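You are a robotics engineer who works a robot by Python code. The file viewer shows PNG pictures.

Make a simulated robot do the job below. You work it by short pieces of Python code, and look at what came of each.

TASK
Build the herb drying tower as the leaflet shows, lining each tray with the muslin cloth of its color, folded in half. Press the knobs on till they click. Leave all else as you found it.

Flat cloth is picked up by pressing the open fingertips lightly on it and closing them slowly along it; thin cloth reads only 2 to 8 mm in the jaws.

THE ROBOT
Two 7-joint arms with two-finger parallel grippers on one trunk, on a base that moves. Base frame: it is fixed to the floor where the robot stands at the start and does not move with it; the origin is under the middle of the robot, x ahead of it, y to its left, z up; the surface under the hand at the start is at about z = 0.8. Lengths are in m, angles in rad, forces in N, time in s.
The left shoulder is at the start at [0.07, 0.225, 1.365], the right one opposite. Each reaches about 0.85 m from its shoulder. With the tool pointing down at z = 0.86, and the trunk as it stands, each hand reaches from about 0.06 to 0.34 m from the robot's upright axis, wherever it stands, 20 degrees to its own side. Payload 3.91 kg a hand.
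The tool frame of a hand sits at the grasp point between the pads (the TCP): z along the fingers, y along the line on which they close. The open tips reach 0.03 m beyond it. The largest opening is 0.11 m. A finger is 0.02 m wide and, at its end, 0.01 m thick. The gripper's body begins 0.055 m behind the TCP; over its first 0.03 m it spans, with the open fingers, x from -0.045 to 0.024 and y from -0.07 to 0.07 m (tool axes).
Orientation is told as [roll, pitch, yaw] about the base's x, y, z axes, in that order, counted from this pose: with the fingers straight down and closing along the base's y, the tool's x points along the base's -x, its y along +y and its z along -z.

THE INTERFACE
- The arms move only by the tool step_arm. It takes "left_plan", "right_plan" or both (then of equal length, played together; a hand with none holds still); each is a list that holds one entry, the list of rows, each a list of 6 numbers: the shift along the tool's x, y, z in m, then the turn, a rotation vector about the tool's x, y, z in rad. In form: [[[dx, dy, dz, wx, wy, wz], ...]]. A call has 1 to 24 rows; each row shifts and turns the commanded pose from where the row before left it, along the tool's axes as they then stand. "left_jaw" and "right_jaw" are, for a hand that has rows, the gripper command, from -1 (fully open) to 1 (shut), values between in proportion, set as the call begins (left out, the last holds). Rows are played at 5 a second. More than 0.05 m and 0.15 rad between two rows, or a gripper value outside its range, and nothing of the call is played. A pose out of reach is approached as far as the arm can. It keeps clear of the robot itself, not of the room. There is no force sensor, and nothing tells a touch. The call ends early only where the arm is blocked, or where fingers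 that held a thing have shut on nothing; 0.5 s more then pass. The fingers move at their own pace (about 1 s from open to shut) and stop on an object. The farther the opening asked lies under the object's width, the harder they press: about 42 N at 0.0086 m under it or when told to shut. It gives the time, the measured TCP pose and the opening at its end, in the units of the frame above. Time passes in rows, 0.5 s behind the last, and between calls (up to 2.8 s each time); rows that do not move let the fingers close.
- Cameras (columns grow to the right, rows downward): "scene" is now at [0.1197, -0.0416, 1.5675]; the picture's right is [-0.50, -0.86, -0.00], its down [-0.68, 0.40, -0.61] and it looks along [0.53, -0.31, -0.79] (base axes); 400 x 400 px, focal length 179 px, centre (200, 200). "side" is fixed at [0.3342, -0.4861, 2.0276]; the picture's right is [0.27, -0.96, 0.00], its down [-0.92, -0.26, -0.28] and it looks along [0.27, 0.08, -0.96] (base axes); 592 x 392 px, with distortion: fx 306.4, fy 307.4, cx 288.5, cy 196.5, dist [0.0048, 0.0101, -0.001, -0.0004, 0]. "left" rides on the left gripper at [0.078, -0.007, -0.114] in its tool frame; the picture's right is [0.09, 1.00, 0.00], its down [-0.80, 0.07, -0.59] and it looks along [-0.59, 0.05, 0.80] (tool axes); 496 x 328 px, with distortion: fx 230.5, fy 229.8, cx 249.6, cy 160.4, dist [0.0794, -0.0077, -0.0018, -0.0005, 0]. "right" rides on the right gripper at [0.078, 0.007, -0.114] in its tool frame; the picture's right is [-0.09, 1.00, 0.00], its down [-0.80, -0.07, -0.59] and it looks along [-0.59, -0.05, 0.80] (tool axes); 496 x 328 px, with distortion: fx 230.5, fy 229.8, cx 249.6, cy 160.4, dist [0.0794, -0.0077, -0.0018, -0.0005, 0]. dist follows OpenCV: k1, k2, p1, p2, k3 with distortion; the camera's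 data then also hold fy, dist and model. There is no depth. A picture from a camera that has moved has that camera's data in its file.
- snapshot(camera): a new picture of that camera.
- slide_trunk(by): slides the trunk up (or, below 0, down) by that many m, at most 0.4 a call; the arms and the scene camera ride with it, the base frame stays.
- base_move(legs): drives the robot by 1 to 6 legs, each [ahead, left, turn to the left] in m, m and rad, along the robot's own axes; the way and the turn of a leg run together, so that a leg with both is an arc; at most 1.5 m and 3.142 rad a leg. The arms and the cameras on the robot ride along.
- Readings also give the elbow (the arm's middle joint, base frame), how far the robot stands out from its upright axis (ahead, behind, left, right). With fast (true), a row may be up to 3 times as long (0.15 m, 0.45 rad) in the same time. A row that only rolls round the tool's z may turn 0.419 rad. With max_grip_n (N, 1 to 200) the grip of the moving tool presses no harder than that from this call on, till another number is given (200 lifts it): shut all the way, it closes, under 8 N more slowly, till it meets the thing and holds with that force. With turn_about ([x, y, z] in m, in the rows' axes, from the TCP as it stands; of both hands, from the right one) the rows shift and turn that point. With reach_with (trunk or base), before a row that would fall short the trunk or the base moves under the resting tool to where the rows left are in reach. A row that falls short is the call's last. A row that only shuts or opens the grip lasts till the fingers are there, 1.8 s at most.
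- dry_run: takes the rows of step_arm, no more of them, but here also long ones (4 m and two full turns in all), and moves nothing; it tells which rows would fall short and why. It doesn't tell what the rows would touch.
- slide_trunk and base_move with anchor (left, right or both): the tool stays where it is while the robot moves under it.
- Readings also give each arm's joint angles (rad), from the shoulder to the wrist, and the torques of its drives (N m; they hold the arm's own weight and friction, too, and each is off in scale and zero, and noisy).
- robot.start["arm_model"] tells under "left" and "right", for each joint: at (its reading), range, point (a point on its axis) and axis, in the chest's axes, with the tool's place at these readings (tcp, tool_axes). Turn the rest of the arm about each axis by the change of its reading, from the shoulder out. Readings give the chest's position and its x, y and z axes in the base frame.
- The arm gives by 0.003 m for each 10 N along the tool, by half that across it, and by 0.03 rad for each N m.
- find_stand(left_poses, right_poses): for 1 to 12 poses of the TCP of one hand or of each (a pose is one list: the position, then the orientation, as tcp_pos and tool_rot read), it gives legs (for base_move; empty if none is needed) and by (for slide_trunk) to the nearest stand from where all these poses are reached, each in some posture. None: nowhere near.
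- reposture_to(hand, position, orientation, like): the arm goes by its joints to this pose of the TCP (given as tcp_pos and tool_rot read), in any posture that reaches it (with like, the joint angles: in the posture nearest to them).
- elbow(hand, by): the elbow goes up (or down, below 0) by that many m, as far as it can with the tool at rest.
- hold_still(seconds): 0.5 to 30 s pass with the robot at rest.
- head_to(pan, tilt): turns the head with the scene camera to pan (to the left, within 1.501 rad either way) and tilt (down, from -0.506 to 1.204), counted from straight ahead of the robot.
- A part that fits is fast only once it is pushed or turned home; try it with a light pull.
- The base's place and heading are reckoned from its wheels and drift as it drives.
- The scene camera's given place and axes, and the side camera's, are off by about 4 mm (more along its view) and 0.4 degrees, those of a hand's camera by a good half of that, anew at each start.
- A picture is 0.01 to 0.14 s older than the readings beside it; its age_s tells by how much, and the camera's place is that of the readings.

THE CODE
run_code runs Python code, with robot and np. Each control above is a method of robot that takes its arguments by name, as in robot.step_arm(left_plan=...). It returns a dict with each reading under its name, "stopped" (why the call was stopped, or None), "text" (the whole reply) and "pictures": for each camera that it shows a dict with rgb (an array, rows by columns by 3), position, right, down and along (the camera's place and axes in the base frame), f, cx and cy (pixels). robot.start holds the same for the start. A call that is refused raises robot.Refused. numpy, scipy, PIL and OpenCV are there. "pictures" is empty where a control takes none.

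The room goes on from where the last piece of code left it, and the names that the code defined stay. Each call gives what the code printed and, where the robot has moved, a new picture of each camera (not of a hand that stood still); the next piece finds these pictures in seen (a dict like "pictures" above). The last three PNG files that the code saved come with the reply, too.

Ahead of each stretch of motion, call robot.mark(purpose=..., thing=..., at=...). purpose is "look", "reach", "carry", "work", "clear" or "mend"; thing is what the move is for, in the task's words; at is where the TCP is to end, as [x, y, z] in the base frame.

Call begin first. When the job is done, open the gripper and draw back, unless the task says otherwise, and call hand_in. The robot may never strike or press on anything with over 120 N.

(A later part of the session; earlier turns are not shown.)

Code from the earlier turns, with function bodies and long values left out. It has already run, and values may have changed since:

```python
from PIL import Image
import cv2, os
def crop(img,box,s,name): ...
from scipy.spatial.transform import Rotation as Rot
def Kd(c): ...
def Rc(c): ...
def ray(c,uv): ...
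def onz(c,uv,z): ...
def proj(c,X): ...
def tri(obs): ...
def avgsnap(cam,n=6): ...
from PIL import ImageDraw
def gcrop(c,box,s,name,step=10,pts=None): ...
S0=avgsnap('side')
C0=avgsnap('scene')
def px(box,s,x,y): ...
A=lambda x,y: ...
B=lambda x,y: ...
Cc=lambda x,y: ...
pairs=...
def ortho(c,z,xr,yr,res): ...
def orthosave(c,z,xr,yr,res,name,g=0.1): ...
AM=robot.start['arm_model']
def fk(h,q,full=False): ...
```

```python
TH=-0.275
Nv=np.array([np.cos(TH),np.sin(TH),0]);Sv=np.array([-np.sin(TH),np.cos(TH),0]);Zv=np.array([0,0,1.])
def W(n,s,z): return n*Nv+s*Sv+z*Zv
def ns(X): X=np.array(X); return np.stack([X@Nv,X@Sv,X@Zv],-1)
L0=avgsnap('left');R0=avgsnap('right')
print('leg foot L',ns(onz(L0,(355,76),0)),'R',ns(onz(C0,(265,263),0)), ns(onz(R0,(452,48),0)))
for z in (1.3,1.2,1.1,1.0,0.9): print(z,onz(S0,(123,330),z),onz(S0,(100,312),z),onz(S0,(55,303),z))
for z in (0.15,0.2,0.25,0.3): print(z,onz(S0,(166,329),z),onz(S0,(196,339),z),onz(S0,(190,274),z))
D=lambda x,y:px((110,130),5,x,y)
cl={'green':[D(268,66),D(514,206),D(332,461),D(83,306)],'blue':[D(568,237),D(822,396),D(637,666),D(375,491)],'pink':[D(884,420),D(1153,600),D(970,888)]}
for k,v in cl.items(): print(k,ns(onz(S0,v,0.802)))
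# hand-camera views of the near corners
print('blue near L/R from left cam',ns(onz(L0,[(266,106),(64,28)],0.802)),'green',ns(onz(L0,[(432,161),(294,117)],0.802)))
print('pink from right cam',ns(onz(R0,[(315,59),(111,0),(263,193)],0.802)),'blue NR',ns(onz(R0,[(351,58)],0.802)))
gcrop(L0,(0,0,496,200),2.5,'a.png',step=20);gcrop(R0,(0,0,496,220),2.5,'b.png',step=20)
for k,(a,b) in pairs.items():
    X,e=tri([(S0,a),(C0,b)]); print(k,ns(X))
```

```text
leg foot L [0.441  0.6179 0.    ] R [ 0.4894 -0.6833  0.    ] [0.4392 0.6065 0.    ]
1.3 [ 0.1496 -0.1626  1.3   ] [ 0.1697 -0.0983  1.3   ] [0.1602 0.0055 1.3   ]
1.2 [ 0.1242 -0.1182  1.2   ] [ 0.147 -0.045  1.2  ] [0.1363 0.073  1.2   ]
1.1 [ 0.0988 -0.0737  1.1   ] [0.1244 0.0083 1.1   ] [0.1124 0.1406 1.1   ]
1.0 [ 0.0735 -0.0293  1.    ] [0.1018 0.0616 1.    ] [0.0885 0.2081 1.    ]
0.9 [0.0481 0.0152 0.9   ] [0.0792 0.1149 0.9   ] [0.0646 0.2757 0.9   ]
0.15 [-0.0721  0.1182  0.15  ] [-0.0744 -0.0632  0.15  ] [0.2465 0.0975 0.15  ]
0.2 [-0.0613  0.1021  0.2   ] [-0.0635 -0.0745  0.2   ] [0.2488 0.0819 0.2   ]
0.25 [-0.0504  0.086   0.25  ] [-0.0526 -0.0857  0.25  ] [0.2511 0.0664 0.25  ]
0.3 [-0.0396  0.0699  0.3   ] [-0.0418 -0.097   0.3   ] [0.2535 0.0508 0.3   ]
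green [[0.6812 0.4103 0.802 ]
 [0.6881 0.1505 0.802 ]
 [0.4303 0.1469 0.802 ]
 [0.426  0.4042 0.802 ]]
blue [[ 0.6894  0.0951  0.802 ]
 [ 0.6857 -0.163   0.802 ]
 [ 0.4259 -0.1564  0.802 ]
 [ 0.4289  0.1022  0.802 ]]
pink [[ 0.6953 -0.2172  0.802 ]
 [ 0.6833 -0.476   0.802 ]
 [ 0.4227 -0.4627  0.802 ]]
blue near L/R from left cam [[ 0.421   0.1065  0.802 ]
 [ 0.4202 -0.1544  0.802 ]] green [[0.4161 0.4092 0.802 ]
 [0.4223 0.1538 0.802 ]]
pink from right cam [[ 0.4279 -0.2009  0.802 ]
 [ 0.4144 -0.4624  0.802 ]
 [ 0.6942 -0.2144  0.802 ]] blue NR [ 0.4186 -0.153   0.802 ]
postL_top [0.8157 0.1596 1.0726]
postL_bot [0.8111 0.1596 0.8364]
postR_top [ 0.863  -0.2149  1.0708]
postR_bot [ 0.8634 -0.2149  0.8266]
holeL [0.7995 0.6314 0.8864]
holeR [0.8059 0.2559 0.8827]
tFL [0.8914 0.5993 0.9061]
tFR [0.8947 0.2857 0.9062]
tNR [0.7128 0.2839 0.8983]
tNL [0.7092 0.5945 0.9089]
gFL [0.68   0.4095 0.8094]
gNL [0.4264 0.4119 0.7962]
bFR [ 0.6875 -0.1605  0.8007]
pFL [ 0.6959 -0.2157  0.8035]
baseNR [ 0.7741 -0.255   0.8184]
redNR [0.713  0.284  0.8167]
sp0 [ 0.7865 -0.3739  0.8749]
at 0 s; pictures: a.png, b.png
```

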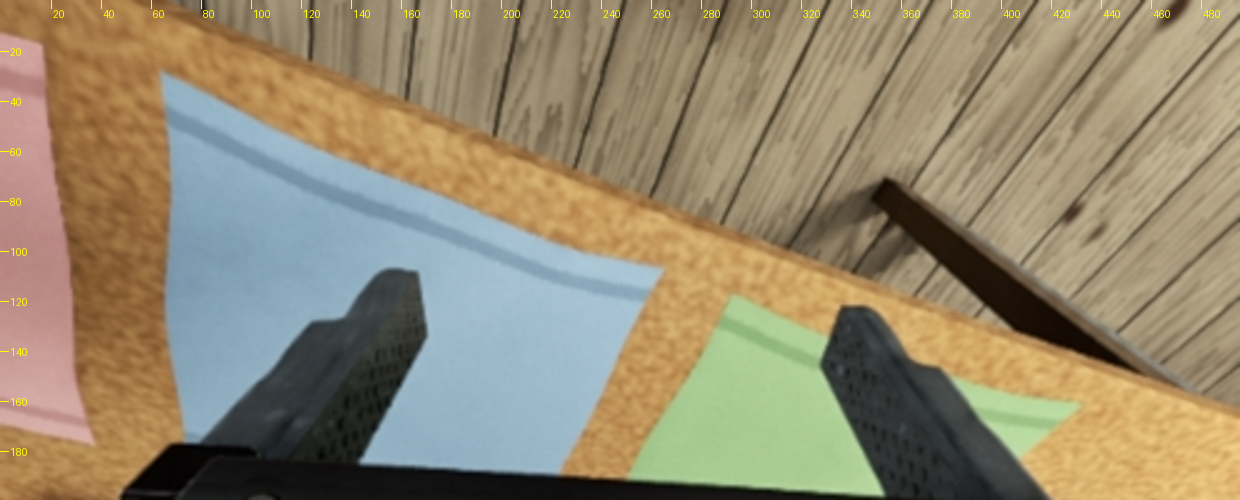

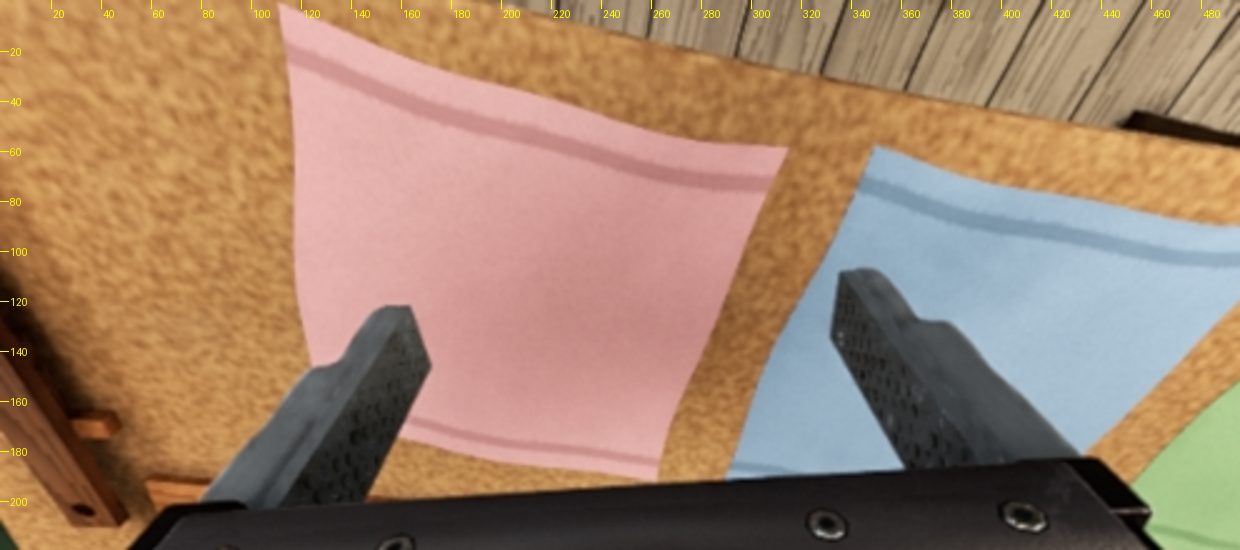

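```python
from scipy.optimize import least_squares
T0=np.diag([-1.,1,-1])
def rot2T(r): return Rot.from_euler('xyz',r).as_matrix()@T0
def T2rot(T): return Rot.from_matrix(T@T0.T).as_euler('xyz')
RNG={h:np.array(AM[h]['range']) for h in AM}
def chest(n,s,head,z): return W(n,s,z),Rot.from_euler('z',head).as_matrix()
def ik(h,p,T,ch,q0,wq=0.01,mid=0.0):
    cp,cR=ch; pl=cR.T@(p-cp); Tl=cR.T@T; lo,hi=RNG[h].T
    def f(q):
        P_,Tq=fk(h,q); m=np.minimum(q-lo,hi-q)
        return np.r_[(P_-pl)*10,Rot.from_matrix(Tq@Tl.T).as_rotvec()*2,wq*(q-q0),mid*np.maximum(0,0.45-m)]
    r=least_squares(f,np.clip(q0,lo+1e-3,hi-1e-3),bounds=(lo,hi),max_nfev=60)
    q=r.x;P_,Tq,pts,_=fk(h,q,True)
    return q,np.linalg.norm(P_-pl),np.linalg.norm(Rot.from_matrix(Tq@Tl.T).as_rotvec()),float(np.min(np.minimum(q-lo,hi-q))),cR@pts[3]+cp
def Tdown(yaw,lean=0,leandir=None):
    T=Rot.from_euler('z',yaw).as_matrix()@T0
    if lean:
        d=Nv if leandir is None else leandir   # fingers point towards d
        T=Rot.from_rotvec(np.cross(-Zv,d)*lean).as_matrix()@T
    return T
YL=TH-np.pi/2;YR=TH+np.pi/2
qL=np.array([0,1.2,-0.5,1.6,0.8,-0.8,1.5]);qR=np.array([0,1.2,0.5,1.6,-0.8,-0.8,-1.0])
def best(h,p,T,ch,n=8):
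    rs=np.random.RandomState(0);out=[]
    for i in range(n):
        lo,hi=RNG[h].T; q0=np.array([rs.uniform(-.5,1.2),rs.uniform(0,1.6),rs.uniform(-1,1),rs.uniform(.5,2),0,-1,rs.uniform(-2,2)])
        out.append(ik(h,p,T,ch,q0,0.001,0.1))
    ok=[o for o in out if o[1]<0.002 and o[2]<0.01]
    return max(ok,key=lambda o:o[3]) if ok else min(out,key=lambda o:o[1])
for n0,zc in ((0.2,1.25),(0.25,1.25),(0.25,1.365),(0.2,1.15)):
    ch=chest(n0,0.3,TH,zc); print('stand',n0,zc)
    for nm,n,sc,z,hw in (('cloth',0.553,0.28,0.83,0.1),('layfar',0.87,0.44,0.91,0.1),('wall',0.71,0.44,0.91,0.13),('hi',0.75,0.3,1.17,0.13)):
        for h,sg,y in (('left',1,YL),('right',-1,YR)):
            o=best(h,W(n,sc+sg*hw,z),Tdown(y),ch,5); print(nm,h,o[0].round(2),round(o[1],3),round(o[3],2),ns(o[4]).round(2))
```

```text
stand 0.2 1.25
cloth left [-0.16  0.08 -0.47  1.99 -0.   -1.82 -1.09] 0.0 0.19 [0.24 0.54 0.95]
cloth right [-0.23  0.08 -0.33  2.04 -0.   -1.81 -1.23] 0.0 0.2 [0.22 0.06 0.95]
layfar left [ 1.06  0.11  0.05  0.49 -0.95 -1.56 -0.73] 0.0 0.45 [0.54 0.56 1.12]
layfar right [ 1.23 -0.39 -0.13  0.15 -0.01 -1.38 -1.15] 0.008 0.01 [0.53 0.19 1.18]
wall left [ 0.3   0.04  0.08  1.69  0.03 -1.99 -1.68] 0.0 0.01 [0.37 0.54 0.97]
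wall right [ 0.48 -0.16 -0.58  1.43  0.4  -1.94 -1.37] 0.0 0.07 [0.42 0.13 1.  ]
hi left [ 0.69 -0.13 -0.16  1.75  0.   -2.01 -1.37] 0.059 0.0 [0.47 0.49 1.03]
hi right [ 0.68 -0.12 -0.14  1.76  0.   -2.01 -1.38] 0.059 0.0 [0.47 0.12 1.03]
stand 0.25 1.25
cloth left [-0.28  0.17 -0.53  2.12  0.   -1.8  -1.01] 0.0 0.21 [0.25 0.57 0.96]
cloth right [-0.38  0.15 -0.38  2.18 -0.   -1.77 -1.16] 0.0 0.23 [0.23 0.04 0.97]
layfar left [ 0.66  0.02 -0.01  1.17  0.09 -1.83 -1.66] 0.0 0.17 [0.52 0.53 1.03]
layfar right [ 1.06 -0.3  -0.19  0.46 -0.83 -1.53 -0.38] 0.0 0.1 [0.58 0.17 1.13]
wall left [ 0.13  0.02  0.1   1.89  0.01 -2.01 -1.68] 0.003 0.0 [0.38 0.54 0.96]
wall right [ 0.35 -0.1  -0.64  1.63  0.33 -1.99 -1.24] 0.0 0.02 [0.43 0.12 0.98]
hi left [ 0.49 -0.1  -0.2   2.04  0.   -2.01 -1.35] 0.064 0.0 [0.47 0.49 1.  ]
hi right [ 0.48 -0.1  -0.18  2.04  0.   -2.01 -1.36] 0.063 0.0 [0.47 0.11 1.  ]
stand 0.25 1.365
cloth left [-0.25  0.18 -0.46  1.78 -0.48 -1.47 -0.6 ] 0.0 0.54 [0.26 0.57 1.07]
cloth right [-0.32  0.18 -0.3   1.83 -0.58 -1.45 -0.65] 0.0 0.56 [0.24 0.03 1.08]
layfar left [ 0.76  0.13 -0.04  0.7  -0.83 -1.41 -0.81] 0.0 0.53 [0.54 0.57 1.16]
layfar right [ 1.02 -0.38 -0.23  0.18 -0.02 -1.22 -1.11] 0.004 0.02 [0.56 0.19 1.24]
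wall left [ 0.05  0.03  0.06  1.66  0.17 -1.72 -1.79] 0.0 0.29 [0.35 0.54 1.07]
wall right [ 0.24 -0.13 -0.58  1.41  0.28 -1.68 -1.26] 0.0 0.27 [0.4  0.13 1.08]
hi left [ 0.35 -0.07 -0.21  1.95  0.   -2.01 -1.35] 0.037 0.0 [0.44 0.5  1.09]
hi right [ 0.34 -0.07 -0.2   1.96  0.   -2.01 -1.36] 0.037 0.0 [0.44 0.1  1.09]
stand 0.2 1.15
cloth left [-0.11  0.06 -0.47  2.21  0.   -2.01 -1.09] 0.009 0.0 [0.25 0.54 0.85]
cloth right [-0.17  0.06 -0.34  2.26 -0.   -2.01 -1.23] 0.009 0.0 [0.23 0.07 0.85]
layfar left [ 0.97  0.02 -0.01  0.95  0.06 -1.92 -1.64] 0.0 0.09 [0.52 0.53 1.  ]
layfar right [ 1.32 -0.39 -0.09  0.29 -0.1  -1.62 -1.08] 0.001 0.01 [0.54 0.19 1.1 ]
wall left [ 0.33  0.03  0.09  1.88  0.   -2.01 -1.67] 0.026 0.0 [0.38 0.54 0.87]
wall right [ 0.49 -0.24 -0.42  1.6   0.   -2.01 -1.09] 0.02 0.0 [0.42 0.16 0.9 ]
hi left [ 0.92 -0.16 -0.12  1.66  0.   -2.01 -1.37] 0.082 0.0 [0.51 0.48 0.99]
hi right [ 0.91 -0.15 -0.11  1.67  0.   -2.01 -1.38] 0.082 0.0 [0.51 0.12 0.99]
at 0 s; pictures: none, as the robot has not moved
```

```python
ST={'r':robot.start}
CMD={}
def meas(h,r=None):
    r=r or ST['r']; return np.array(r[h+'_tcp_pos'],float),rot2T(r[h+'_tool_rot'])
def show(r=None,tq=False):
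    r=r or ST['r']
    print('t',r['time_s'],'stopped',r['stopped'],'base',r['robot x, y, heading'],'chest z',r['chest position'][2])
    for h in ('left','right'):
        p,T=meas(h,r); e=''
        if h in CMD: e='err(nsz mm) %s rot %s'%((ns(p-CMD[h][0])*1000).round(1),Rot.from_matrix(T@CMD[h][1].T).as_rotvec().round(3))
        print(h,ns(p),'open',r[h+'_opening'],e,'q',np.round(r[h+'_joint angles'],2),'elb',ns(r[h+'_elbow']).round(2))
        if tq: print('   tq',r[h+'_joint torques'])
def sync():
    for h in ('left','right'): CMD[h]=meas(h)
def leg_to(n,s,head):
    x,y,hd=ST['r']['robot x, y, heading']; d=W(n,s,0)[:2]-[x,y]; th=head-hd
    d=np.array([[np.cos(hd),np.sin(hd)],[-np.sin(hd),np.cos(hd)]])@d
    if abs(th)>1e-4:
        V=np.array([[np.sin(th),-(1-np.cos(th))],[1-np.cos(th),np.sin(th)]])/th; d=np.linalg.solve(V,d)
    return [float(d[0]),float(d[1]),float(th)]
def drive(n,s,head):
    r=robot.base_move(legs=[leg_to(n,s,head)]); ST['r']=r; sync(); show(); return r
robot.mark(purpose='reach',thing='green muslin cloth',at=W(0.553,0.28,0.83).tolist())
r=drive(0.21,0.30,TH)
r=robot.head_to(pan=-0.1,tilt=0.85); ST['r']=r
print(r['text'])
```

```text
t 3.0 stopped None base [0.2902, 0.2299, -0.289] chest z 1.3646
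left [0.5871 0.253  1.0144] open 0.11 err(nsz mm) [0. 0. 0.] rot [0. 0. 0.] q [ 0.12 -0.1  -0.71  1.85 -0.01 -2.01  0.73] elb [0.34 0.48 1.07]
right [ 0.5556 -0.1035  1.0335] open 0.11 err(nsz mm) [0. 0. 0.] rot [0. 0. 0.] q [-0.52  1.64  0.24  2.06 -1.3  -0.07  2.08] elb [ 0.31 -0.23  1.38]
time_s: 4.2
left_tcp_pos: [0.6336, 0.0839, 1.0144]
left_tool_rot: [0.002, 0.002, -0.288]
left_opening: 0.11
left_joint angles: [0.115, -0.105, -0.714, 1.852, -0.007, -2.007, 0.726]
left_joint torques: [8.33, -7.74, 0.5, 7.96, -0.02, 0.01, 0.07]
left_elbow: [0.453, 0.37, 1.071]
right_tcp_pos: [0.5063, -0.2509, 1.0335]
right_tool_rot: [0.003, 0.002, -0.288]
right_opening: 0.11
right_joint angles: [-0.52, 1.646, 0.244, 2.065, -1.295, -0.072, 2.082]
right_joint torques: [7.16, 10.33, 7.67, 0.4, -0.04, -0.07, -0.04]
right_elbow: [0.234, -0.3, 1.379]
trunk travel left (down, up): [-0.86, 0.08]
robot x, y, heading: [0.2902, 0.2299, -0.289]
stands out: [0.43, 0.26, 0.28, 0.6]
chest position: [0.2899, 0.2267, 1.3646]
chest axes: [[0.9586, -0.2846, -0.0027], [0.2846, 0.9586, 0.0022], [0.0019, -0.0029, 1.0]]
head pan, tilt: [-0.101, 0.85]
at 4 s; pictures: scene, right, left, side
```

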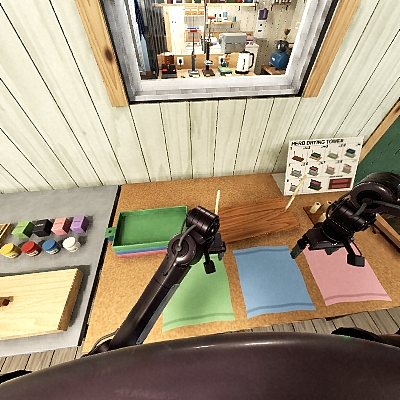

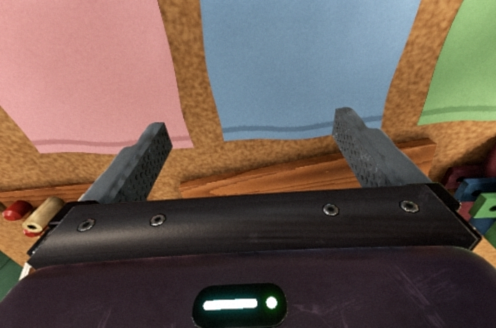

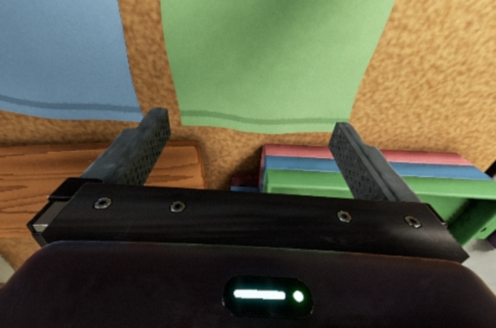

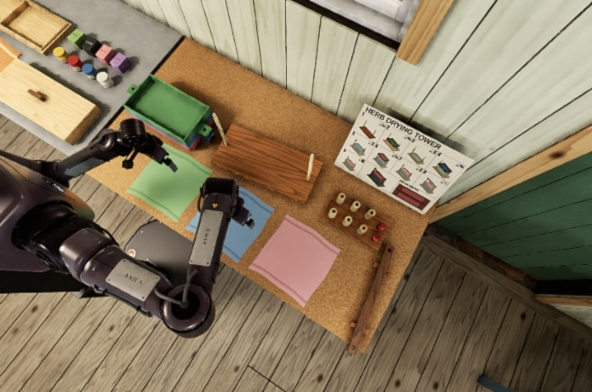

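```python
L1=avgsnap('left');R1=avgsnap('right');C1=avgsnap('scene');S1=avgsnap('side')
gcrop(L1,(0,0,496,220),2.5,'a.png',step=20);gcrop(R1,(0,0,496,220),2.5,'b.png',step=20)
gcrop(C1,(90,170,400,340),4,'c.png',step=20)
from scipy.spatial.transform import Slerp
from scipy.interpolate import CubicSpline, PchipInterpolator
def smooth(u,a=0.25):
    # trapezoid speed profile
    v=1/(1-a); return np.where(u<a,v*u*u/(2*a),np.where(u>1-a,1-v*(1-u)**2/(2*a),v*(u-a/2)))
def curve(start,wps,kn):
    P_=np.array([start[0]]+[w[0] for w in wps]); Rs=Rot.from_matrix([start[1]]+[w[1] for w in wps])
    f=PchipInterpolator(kn,P_); sl=Slerp(kn,Rs)
    return lambda t:(f(t),sl(np.clip(t,kn[0],kn[-1])).as_matrix())
def plan(wp,v=0.04,w=0.12,n=None,ease=0.25,start=None):
    start=start or CMD
    m=len(next(iter(wp.values()))); seg=np.zeros(m)
    for h,ws in wp.items():
        a=start[h]
        for i,b in enumerate(ws):
            seg[i]=max(seg[i],np.linalg.norm(b[0]-a[0])/v,Rot.from_matrix(b[1]@a[1].T).magnitude()/w,1e-3); a=b
    kn=np.r_[0,np.cumsum(seg)]; cs={h:curve(start[h],ws,kn) for h,ws in wp.items()}
    n=n or max(2,int(np.ceil(kn[-1]/(1-ease))))
    while True:
        u=np.arange(1,n+1)/n; ts=(smooth(u,ease) if ease>0 else u)*kn[-1]
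        out={h:[c(t) for t in ts] for h,c in cs.items()}
        rows={h:torows(start[h],out[h]) for h in out}
        if all(np.linalg.norm(np.array(r)[:,:3],axis=1).max()<0.049 and np.linalg.norm(np.array(r)[:,3:],axis=1).max()<0.148 for r in rows.values()): return out
        n+=1
def torows(a,poses):
    rows=[]
    for b in poses:
        rows.append([float(x) for x in np.r_[a[1].T@(b[0]-a[0]),Rot.from_matrix(a[1].T@b[1]).as_rotvec()]]); a=b
    return rows
def dry(poses):
    n=len(next(iter(poses.values()))); idx=list(range(n)) if n<=24 else [int(round(i)) for i in np.linspace(0,n-1,24)]
    r=robot.dry_run(**{h+'_plan':[torows(CMD[h],[p[i] for i in idx])] for h,p in poses.items()}); print(n,'rows:',r['text']); return r
def play(poses,jaw=None,quiet=False,**kw):
    n=len(next(iter(poses.values()))); k=int(np.ceil(n/24)); cuts=np.linspace(0,n,k+1).round().astype(int)
    for a,b in zip(cuts[:-1],cuts[1:]):
        args={h+'_plan':[torows(CMD[h],p[a:b])] for h,p in poses.items()}
        if jaw is not None:
            for h in poses:
                j=jaw.get(h) if isinstance(jaw,dict) else jaw
                if j is not None: args[h+'_jaw']=float(j)
        r=robot.step_arm(**args,**kw); ST['r']=r
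        for h,p in poses.items(): CMD[h]=p[b-1]
        if r['stopped']: print('STOPPED',r['text']); break
    if not quiet: show()
    return r
def J(o): return 1-2*o/0.11
def hold(hs,n=1): return {h:[CMD[h]]*n for h in hs}
pre={'left':[(W(0.553,0.28+0.10,0.93),Tdown(YL))],'right':[(W(0.553,0.28-0.10,0.93),Tdown(YR))]}
pp=plan(pre); r=dry(pp); print(r.keys())
```

```text
18 rows: left hand would fall short: row 5, 6, 7, 8, 9, 10, 11, 12, 13, 14, 15, 16, 17 (row 5: the arm would meet the robot's body; short by 0.011 m and 0.105 rad; another posture of the arm reaches the last pose; with reach_with the robot looks for a place from which the rows are in reach)
right hand would fall short: row 12, 13, 14, 15, 16, 17 (row 12: joint 1, 2 at its end (1 is at the shoulder); short by 0.011 m and 0.052 rad; the last pose is in reach with the trunk moved by -0.1 m; with reach_with the robot looks for a place from which the rows are in reach)
dict_keys(['stopped', 'text', 'left hand would fall short', 'right hand would fall short', 'pictures'])
at 4 s; pictures: scene, side, a.png, b.png, c.png
```

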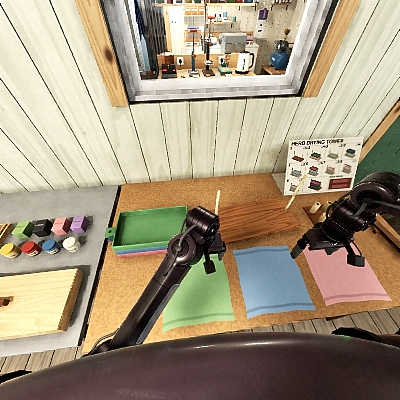

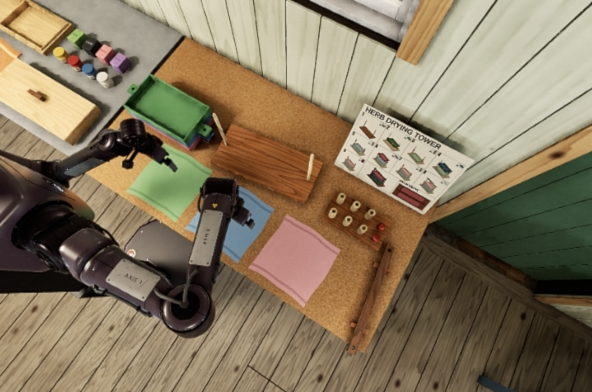

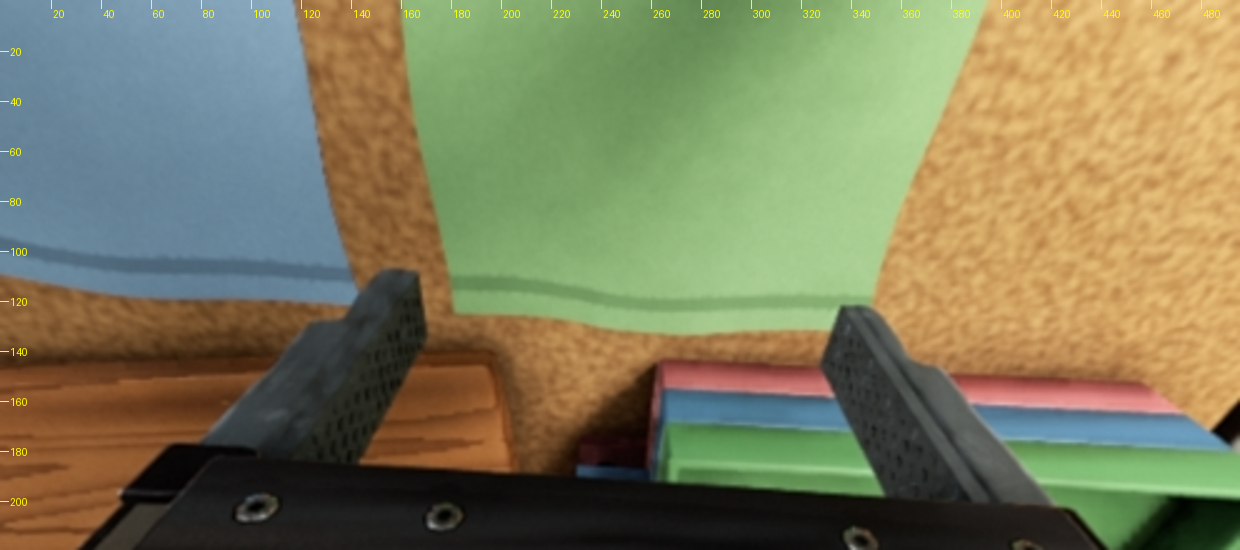

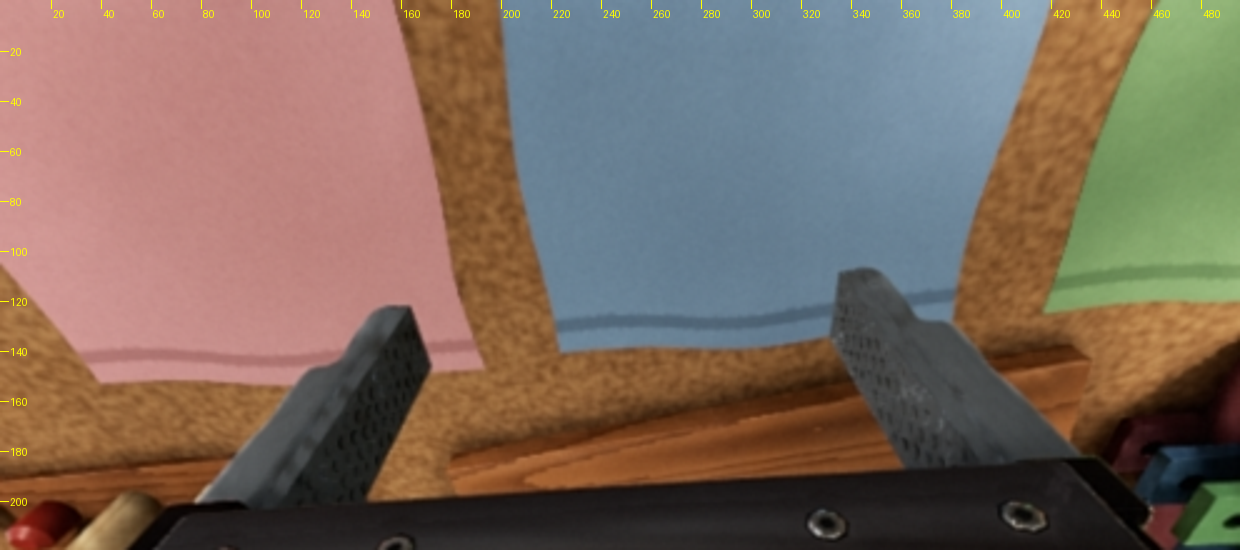

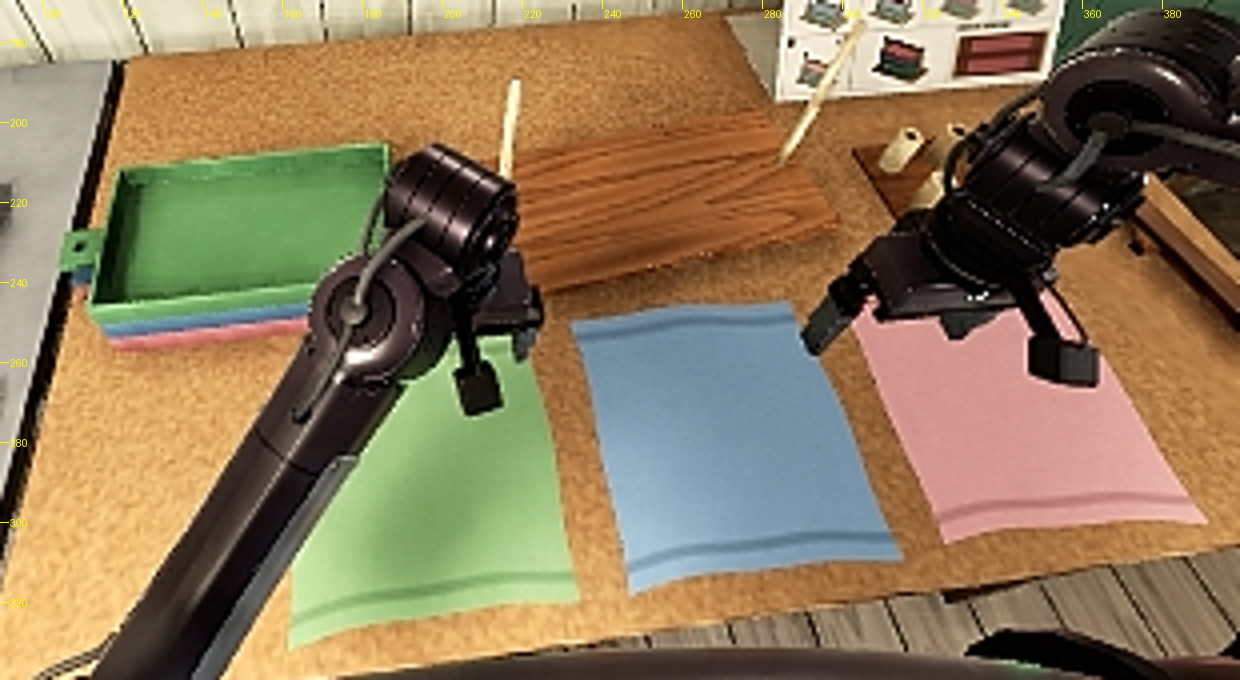

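```python
def chest_now():
    r=ST['r']; M=np.array(r['chest axes']).T; u,s,vt=np.linalg.svd(M); return np.array(r['chest position']),u@vt
def qnow(h): return np.array(ST['r'][h+'_joint angles'],float)
for h in ('left','right'):
    cp,cR=chest_now(); P_,T=fk(h,qnow(h)); print(cp+cR@P_-meas(h)[0])
def manifold(h,p,T,ch,n=40):
    rs=np.random.RandomState(1);out=[]
    for i in range(n):
        lo,hi=RNG[h].T; q0=rs.uniform(lo,hi); q0[0]=rs.uniform(-1,1.3);q0[1]=rs.uniform(-.2,1.8);q0[2]=rs.uniform(-1.5,1.5);q0[3]=rs.uniform(.5,2.3)
        o=ik(h,p,T,ch,q0,0.003)
        if o[1]<0.002 and o[2]<0.01: out.append(o)
    out.sort(key=lambda o:o[0][1]); last=None
    for o in out:
        if last is None or np.abs(o[0]-last).max()>0.2: print('  ',o[0].round(2),'m',round(o[3],2),'elb',ns(o[4]).round(2)); last=o[0]
ch=chest_now()
for h in pre:
    print(h); manifold(h,*pre[h][0],ch)
print('green far corners',ns(onz(L1,[(181,125),(347,131)],0.802)),ns(onz(R1,[(417,124),(222,140),(193,147),(39,152)],0.802)))
E=lambda x,y:px((90,170),4,x,y)
print(ns(onz(C1,[E(289,649),E(579,600),E(571,321),E(790,303),E(903,560),E(630,595),E(945,543),E(1208,522)],0.802)))
```

```text
[-0.0025  0.0025  0.0013]
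[-0.0024  0.0031  0.0018]
left
   [-0.21 -0.4   0.05  1.89 -1.38 -1.96 -0.33] m 0.0 elb [0.25 0.41 1.09]
   [-0.26 -0.01 -0.32  2.   -0.44 -1.78 -0.82] m 0.23 elb [0.23 0.52 1.07]
   [-0.24  0.06 -0.4   2.01 -0.21 -1.77 -0.96] m 0.24 elb [0.23 0.53 1.07]
   [-0.2   0.15 -0.52  2.02  0.15 -1.77 -1.16] m 0.24 elb [0.25 0.56 1.07]
   [-0.13  0.22 -0.65  2.    0.47 -1.78 -1.34] m 0.22 elb [0.26 0.58 1.07]
   [-0.05  0.28 -0.77  1.98  0.77 -1.81 -1.51] m 0.19 elb [0.29 0.59 1.07]
   [ 0.24  0.39 -1.12  1.89  1.4  -1.97 -1.83] m 0.04 elb [0.36 0.62 1.09]
   [ 1.32  0.51 -1.9   1.92 -1.21 -0.36  1.4 ] m 0.25 elb [0.55 0.65 1.29]
   [ 1.15  0.55 -1.7   1.9  -1.35 -0.46  1.34] m 0.12 elb [0.53 0.66 1.25]
right
   [-0.21 -0.4   0.14  1.94 -1.35 -1.94 -0.48] m 0.0 elb [0.24 0.19 1.09]
   [-0.29 -0.05 -0.2   2.03 -0.5  -1.78 -0.92] m 0.23 elb [0.21 0.09 1.07]
   [-0.29  0.03 -0.28  2.04 -0.26 -1.77 -1.05] m 0.24 elb [0.21 0.07 1.07]
   [-0.25  0.14 -0.42  2.05  0.14 -1.76 -1.28] m 0.24 elb [0.23 0.04 1.07]
   [-0.19  0.22 -0.53  2.04  0.44 -1.78 -1.45] m 0.23 elb [0.24 0.02 1.07]
   [-0.1   0.3  -0.68  2.01  0.79 -1.81 -1.64] m 0.2 elb [ 0.27 -0.    1.07]
   [ 0.2   0.45 -1.05  1.92  1.44 -1.97 -1.95] m 0.03 elb [ 0.34 -0.04  1.09]
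   [ 1.29  0.63 -1.87  1.96 -1.22 -0.38  1.28] m 0.25 elb [ 0.52 -0.09  1.29]
   [ 1.12  0.66 -1.67  1.94 -1.34 -0.46  1.23] m 0.13 elb [ 0.5  -0.1   1.25]
   [ 0.94  0.66 -1.45  1.92 -1.47 -0.56  1.18] m 0.0 elb [ 0.48 -0.1   1.22]
green far corners [[0.6891 0.1537 0.802 ]
 [0.6808 0.416  0.802 ]] [[ 0.687   0.1544  0.802 ]
 [ 0.6823 -0.1656  0.802 ]
 [ 0.6915 -0.2191  0.802 ]
 [ 0.6766 -0.4797  0.802 ]]
[[ 0.4257  0.413   0.802 ]
 [ 0.4319  0.1542  0.802 ]
 [ 0.6959  0.0992  0.802 ]
 [ 0.6885 -0.1598  0.802 ]
 [ 0.428  -0.1522  0.802 ]
 [ 0.4303  0.1075  0.802 ]
 [ 0.4366 -0.1988  0.802 ]
 [ 0.4244 -0.4587  0.802 ]]
at 4 s; pictures: none, as the robot has not moved
```

```python
for lean in (0.15,0.25,0.35):
    pp=plan({'left':[(W(0.59,0.32,0.96),Tdown(TH-0.6,lean)),(W(0.553,0.38,0.92),Tdown(YL))]}); r=dry(pp)
```

```text
18 rows: left hand would fall short: row 5, 7, 8, 9, 10, 11, 12, 13, 14, 15, 16 (row 5: the arm would meet the robot's body; short by 0.013 m and 0.087 rad; another posture of the arm reaches the last pose; with reach_with the robot looks for a place from which the rows are in reach)
19 rows: left hand would fall short: row 11 (row 11: the arm would meet the robot's body; short by 0.003 m and 0.035 rad; another posture of the arm reaches the last pose; with reach_with the robot looks for a place from which the rows are in reach)
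19 rows: every row is in reach
at 4 s; pictures: scene, side
```

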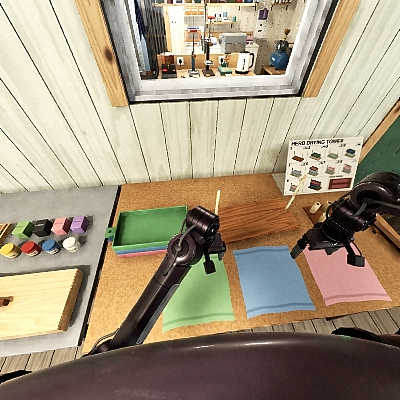

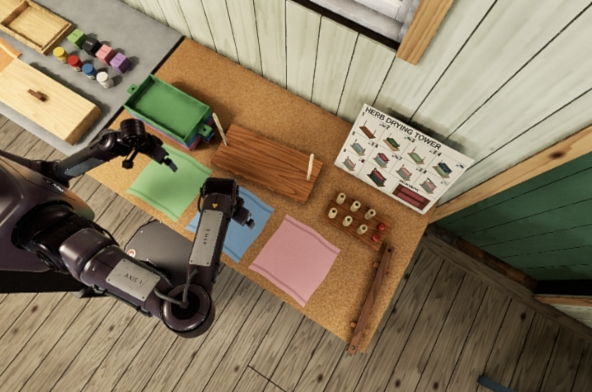

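```python
robot.mark(purpose='reach',thing='green muslin cloth',at=W(0.553,0.38,0.83).tolist())
play(pp,jaw=J(0.05))
robot.mark(purpose='reach',thing='green muslin cloth',at=W(0.553,0.185,0.83).tolist())
p,T=W(0.553,0.185,0.92),Tdown(YR)
r=robot.reposture_to(hand='right',position=p.tolist(),orientation=T2rot(T).tolist(),like=[-0.25,0.14,-0.42,2.03,0.1,-1.76,-1.25]); ST['r']=r; CMD['right']=(p,T); show(tq=True)
```

```text
t 8.9 stopped None base [0.2902, 0.2299, -0.289] chest z 1.3646
left [0.5521 0.3801 0.9205] open 0.0502 err(nsz mm) [-0.9  0.1  0.5] rot [ 0.001  0.002 -0.001] q [-0.27 -0.08 -0.22  1.97 -0.72 -1.78 -0.65] elb [0.23 0.5  1.07]
right [ 0.5553 -0.104   1.0335] open 0.11 err(nsz mm) [-0.3 -0.5  0. ] rot [0. 0. 0.] q [-0.52  1.65  0.24  2.06 -1.29 -0.07  2.08] elb [ 0.31 -0.22  1.38]
t 13.6 stopped None base [0.2902, 0.2299, -0.289] chest z 1.3641
left [0.552  0.3813 0.9207] open 0.0502 err(nsz mm) [-1.   1.3  0.7] rot [-0.001  0.002 -0.001] q [-0.27 -0.09 -0.22  1.97 -0.72 -1.78 -0.65] elb [0.23 0.49 1.07]
   tq [4.66, -3.74, -0.82, 7.77, 0.0, 0.03, 0.1]
right [0.5536 0.1849 0.9195] open 0.11 err(nsz mm) [ 0.6 -0.1 -0.5] rot [-0.001  0.002  0.001] q [-0.26  0.13 -0.42  2.02  0.08 -1.74 -1.22] elb [0.22 0.04 1.07]
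   tq [3.85, -1.23, 0.25, 8.15, -0.03, -0.14, -0.01]
at 14 s; pictures: scene, right, left, side
```

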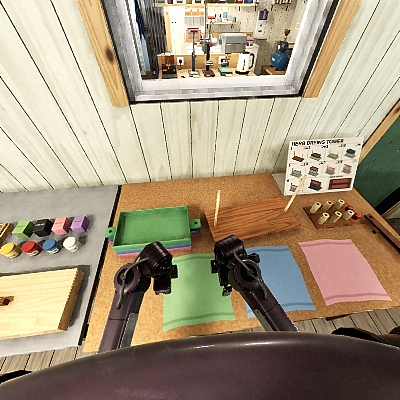

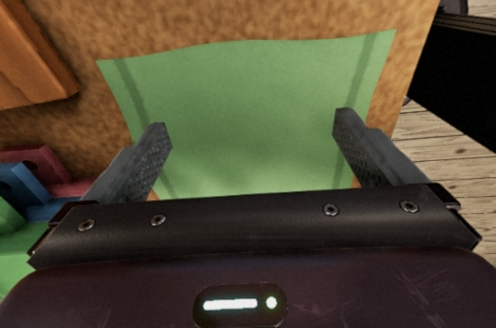

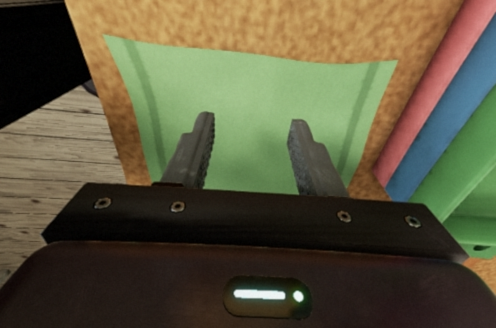

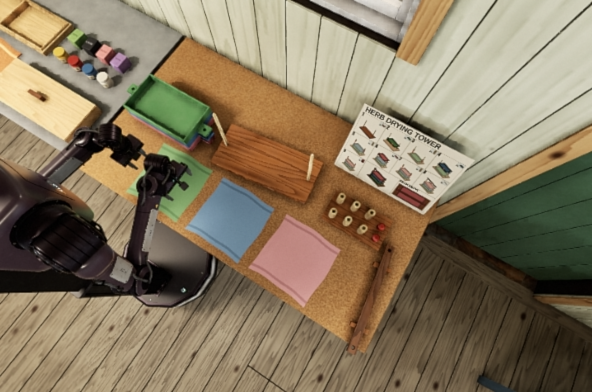

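```python
VIEWS={}
def grab(name,cams=('left','right'),n=5):
    out=[]
    for h in cams:
        c=avgsnap(h,n); c['cam']=h; c['base']=tuple(ST['r']['robot x, y, heading'])
        if h in('left','right'): c['tool']=meas(h); c['open']=ST['r'][h+'_opening']
        VIEWS[h[0].upper()+name if h!='scene' else 'C'+name]=c; out.append(c)
    return out
L2,R2=grab('2')
def tips(c,o=None):
    p,T=c['tool'];o=c['open'] if o is None else o
    return np.array([p+T@np.array([x,y,0.03]) for y in(-o/2,o/2) for x in (0.01,-0.01)])
for c in (L2,R2):
    p,T=c['tool']; print(T.T@(c['position']-p),(T.T@Rc(c)).T)
gcrop(L2,(90,20,410,200),4,'a.png',pts=proj(L2,tips(L2)))
gcrop(R2,(90,20,410,200),4,'b.png',pts=proj(R2,tips(R2)))
print(ns(onz(L2,[(103,34),(398,60)],0.802)),ns(onz(R2,[(95.5,60),(396,29.5)],0.802)))
a=ortho(L2,0.8,(0.4,0.85),(-0.1,0.35),0.001);b=ortho(R2,0.8,(0.4,0.85),(-0.1,0.35),0.001)
Image.fromarray(np.hstack([a,b])).save('c.png')
```

```text
[ 0.0781 -0.0064 -0.1141] [[ 0.089   0.996  -0.0008]
 [-0.8012  0.0711 -0.5941]
 [-0.5917  0.0535  0.8044]]
[ 0.0783  0.0074 -0.1137] [[-0.0891  0.996   0.0006]
 [-0.8012 -0.0713 -0.5941]
 [-0.5917 -0.0534  0.8044]]
[[0.4228 0.4119 0.802 ]
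 [0.6866 0.4144 0.802 ]] [[0.691  0.1506 0.802 ]
 [0.4252 0.1498 0.802 ]]
at 14 s; pictures: a.png, b.png, c.png
```

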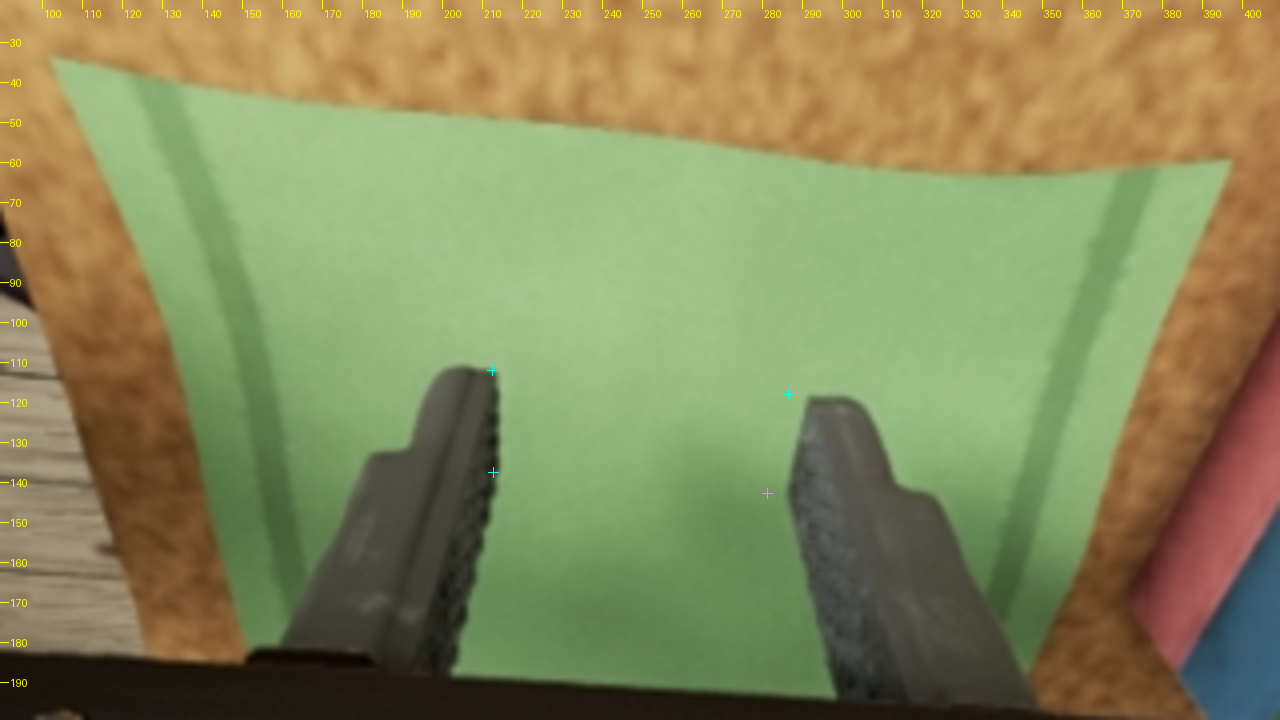

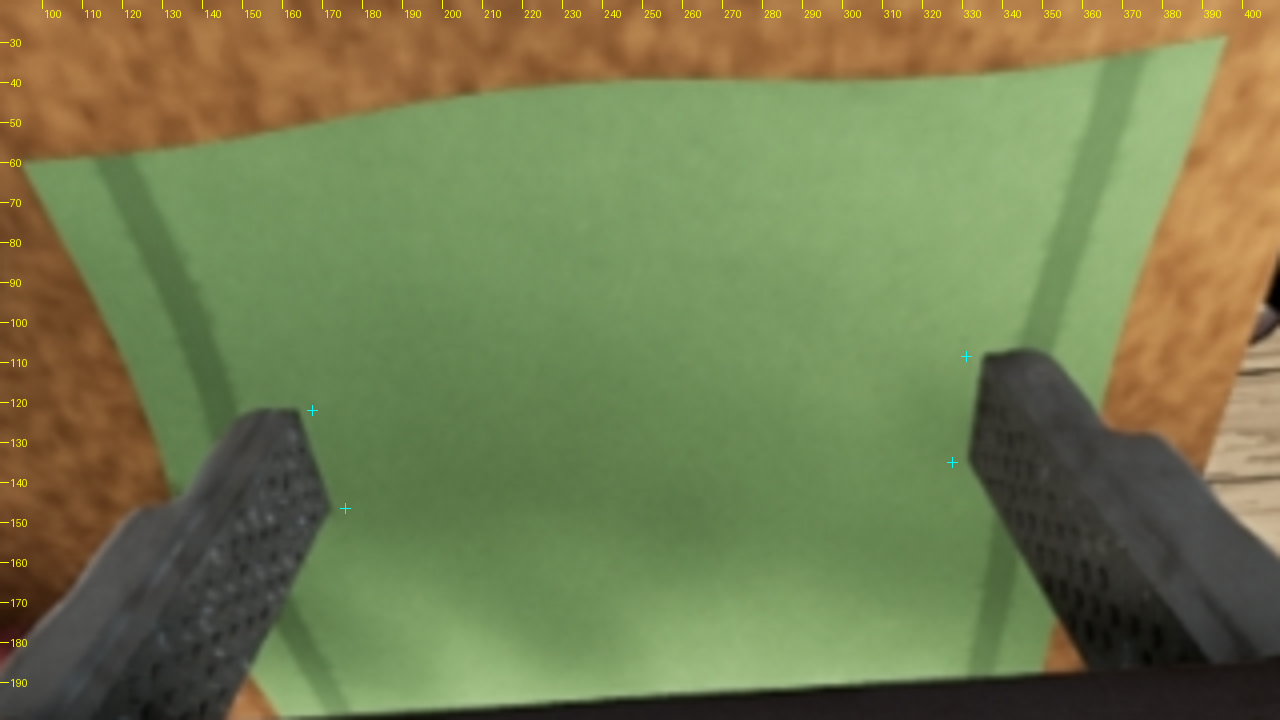

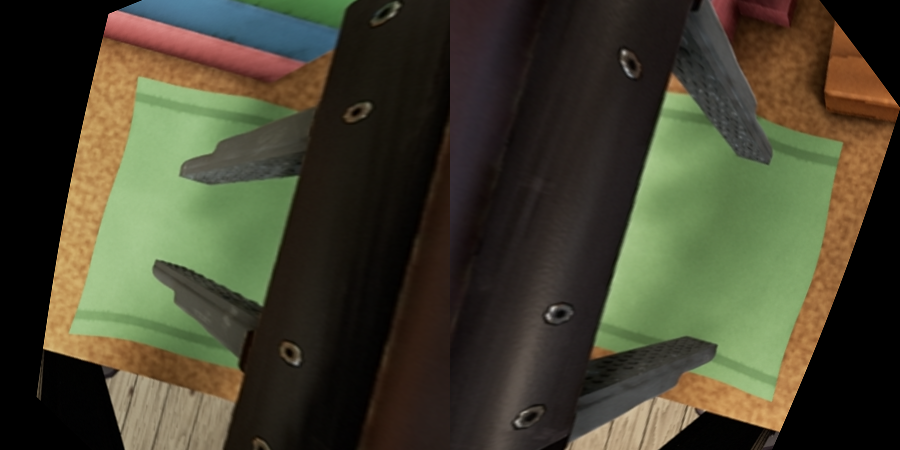

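```python
for nm,c,h in (('L0',L0,'left'),('R0',R0,'right'),('L1',L1,'left'),('R1',R1,'right')):
    c['cam']=h;c['base']=(0,0,0) if nm[1]=='0' else L2['base'];c['open']=0.11;VIEWS[nm]=c
MOUNT={h:(c['tool'][1].T@(c['position']-c['tool'][0]),c['tool'][1].T@Rc(c)) for h,c in (('left',L2),('right',R2))}
MOUNT={'left':(np.array([0.078,-0.007,-0.114]),MOUNT['left'][1]),'right':(np.array([0.078,0.007,-0.114]),MOUNT['right'][1])}
def toolof(c):
    m,Rm=MOUNT[c['cam']];T=Rc(c)@Rm.T;return c['position']-T@m,T
CAL={'left':np.zeros(6),'right':np.zeros(6)}
def cc(c,cal=None):
    x=(cal or CAL).get(c.get('cam'))
    if x is None: return c
    R=Rc(c);d=dict(c);d['position']=c['position']+R@x[:3];R2_=R@Rot.from_rotvec(x[3:]).as_matrix()
    d['right'],d['down'],d['along']=R2_.T;return d
def grippermask(c):
    m=np.full(c['rgb'].shape[:2],255,np.uint8); p,T=toolof(c);o=c['open']
    m[178:]=0
    for sg in(-1,1):
        P_=[p+T@np.array([x,sg*(o/2+y),z]) for x in(-0.013,0.013) for (y,z) in((-0.003,0.034),(0.016,0.034),(0.028,-0.03),(-0.003,-0.03))]
        cv2.fillConvexPoly(m,cv2.convexHull(proj(c,P_).astype(np.int32)),0)
    return m
def gridmap(c,z,nr,sr,res):
    a=np.arange(nr[1],nr[0],-res);b=np.arange(sr[1],sr[0],-res);A_,B_=np.meshgrid(a,b,indexing='ij')
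    X=A_.reshape(-1,1)*Nv+B_.reshape(-1,1)*Sv+z*Zv
    Xc=(X-c['position'])@Rc(c); K,d=Kd(c); zc=np.maximum(Xc[:,2],1e-3); x=Xc[:,0]/zc;y=Xc[:,1]/zc;r2=x*x+y*y
    k=1+d[0]*r2+d[1]*r2*r2
    u=K[0,0]*(x*k+2*d[2]*x*y+d[3]*(r2+2*x*x))+K[0,2];v=K[1,1]*(y*k+d[2]*(r2+2*y*y)+2*d[3]*x*y)+K[1,2]
    u[r2>3]=-99
    return u.reshape(A_.shape).astype(np.float32),v.reshape(A_.shape).astype(np.float32)
def osave(cs,z,nr,sr,res,name,g=0.05,pts=None):
    ims=[]
    for c in cs:
        u,v=gridmap(c,z,nr,sr,res); im=Image.fromarray(cv2.remap(c['rgb'],u,v,cv2.INTER_CUBIC)); d=ImageDraw.Draw(im)
        for x in np.arange(np.ceil(nr[0]/g)*g,nr[1],g):
            vv=(nr[1]-x)/res; d.text((2,vv-5),'%.3f'%x,fill=(255,255,0))
            for y in np.arange(np.ceil(sr[0]/g)*g,sr[1],g):
                uu=(sr[1]-y)/res; d.point([(uu,vv),(uu+1,vv),(uu-1,vv),(uu,vv+1),(uu,vv-1)],fill=(0,255,255))
        for y in np.arange(np.ceil(sr[0]/g)*g,sr[1],g): d.text(((sr[1]-y)/res-12,2),'%.3f'%y,fill=(255,255,0))
        if pts is not None:
            for q in pts:
                uu=(sr[1]-q[1])/res;vv=(nr[1]-q[0])/res; d.line([uu-5,vv,uu+5,vv],fill=(255,0,255));d.line([uu,vv-5,uu,vv+5],fill=(255,0,255))
        ims.append(np.array(im))
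    Image.fromarray(np.hstack(ims)).save(name)
NR=(0.39,1.16);SR=(-0.75,0.66);RES=0.001
def corkortho(c,z=0.8):
    d=cc(c);u,v=gridmap(d,z,NR,SR,RES);hsv=cv2.cvtColor(cv2.GaussianBlur(c['rgb'],(0,0),1.2),cv2.COLOR_RGB2HSV)
    m=((hsv[...,0]>=11)&(hsv[...,0]<=22)&(hsv[...,1]>80)&(hsv[...,2]>50)).astype(np.uint8)*255&grippermask(c)
    m=cv2.erode(m,np.ones((3,3),np.uint8))
    g=np.log(cv2.cvtColor(c['rgb'],cv2.COLOR_RGB2GRAY).astype(np.float32)+10)
    G=cv2.remap(g,u,v,cv2.INTER_CUBIC);M=cv2.remap(m,u,v,cv2.INTER_NEAREST)>0
    Mf=M.astype(np.float32);lp=lambda s:cv2.GaussianBlur(G*Mf,(0,0),s)/np.maximum(cv2.GaussianBlur(Mf,(0,0),s),1e-3)
    return (lp(1.2)-lp(5))*Mf,M,d
def corkmatch(a,b,hw=13,sr=8,thr=0.7,step=12):
    (Ga,Ma,da),(Gb,Mb,db)=a,b;ok=cv2.erode((Ma&Mb).astype(np.uint8),np.ones((2*hw+1,2*hw+1),np.uint8));out=[]
    e=hw+sr
    for i in range(e,ok.shape[0]-e,step):
        for j in range(e,ok.shape[1]-e,step):
            if not ok[i,j]: continue
            r=cv2.matchTemplate(Gb[i-e:i+e+1,j-e:j+e+1],Ga[i-hw:i+hw+1,j-hw:j+hw+1],cv2.TM_CCOEFF_NORMED)
            y,x=np.unravel_index(r.argmax(),r.shape)
            if r[y,x]<thr or min(y,x)==0 or max(y,x)==2*sr: continue
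            dy=y-sr+.5*(r[y-1,x]-r[y+1,x])/(r[y-1,x]-2*r[y,x]+r[y+1,x]);dx=x-sr+.5*(r[y,x-1]-r[y,x+1])/(r[y,x-1]-2*r[y,x]+r[y,x+1])
            Xa=W(NR[1]-i*RES,SR[1]-j*RES,0.8);Xb=W(NR[1]-(i+dy)*RES,SR[1]-(j+dx)*RES,0.8)
            out.append(np.r_[proj(da,Xa),proj(db,Xb),ns(Xa)[:2],-dy,-dx,r[y,x]])
    return np.array(out)
CO={k:corkortho(c) for k,c in VIEWS.items()}
import itertools
MATCH={}
for a,b in itertools.combinations(VIEWS,2):
    m=corkmatch(CO[a],CO[b],hw=10,step=8)
    if len(m)>=2: MATCH[a,b]=m; print(a,b,len(m),np.median(m[:,4:],0),m[:,6:8].std(0))
```

```text
L2 L1 35 [ 0.598   0.434  -2.9998  0.8881  0.9903] [0.197  0.1183]
R2 L0 6 [ 0.498   0.134  -1.9748  3.1581  0.8491] [0.6    0.4301]
R2 R0 6 [ 0.546   0.13   -2.624   5.6018  0.9159] [0.1776 0.2476]
R2 L1 45 [ 0.726   0.21   -4.1973  2.3732  0.9571] [1.6328 1.9994]
R2 R1 34 [ 0.646   0.13   -2.575   4.3094  0.9496] [0.5676 0.3741]
L0 R0 77 [ 0.502  -0.182  -1.5863  0.5982  0.974 ] [0.5552 0.7413]
L0 R1 52 [ 0.574  -0.19   -1.3905 -1.1315  0.9726] [0.7912 0.7355]
R0 L1 6 [ 0.558   0.126   1.6541 -2.6884  0.9507] [0.1174 0.0727]
R0 R1 51 [ 0.566  -0.182  -0.084  -1.4046  0.9751] [0.4498 0.1146]
L1 R1 108 [ 0.718   0.122  -0.2185  1.2476  0.9566] [0.9395 0.8889]
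at 14 s; pictures: none, as the robot has not moved
```

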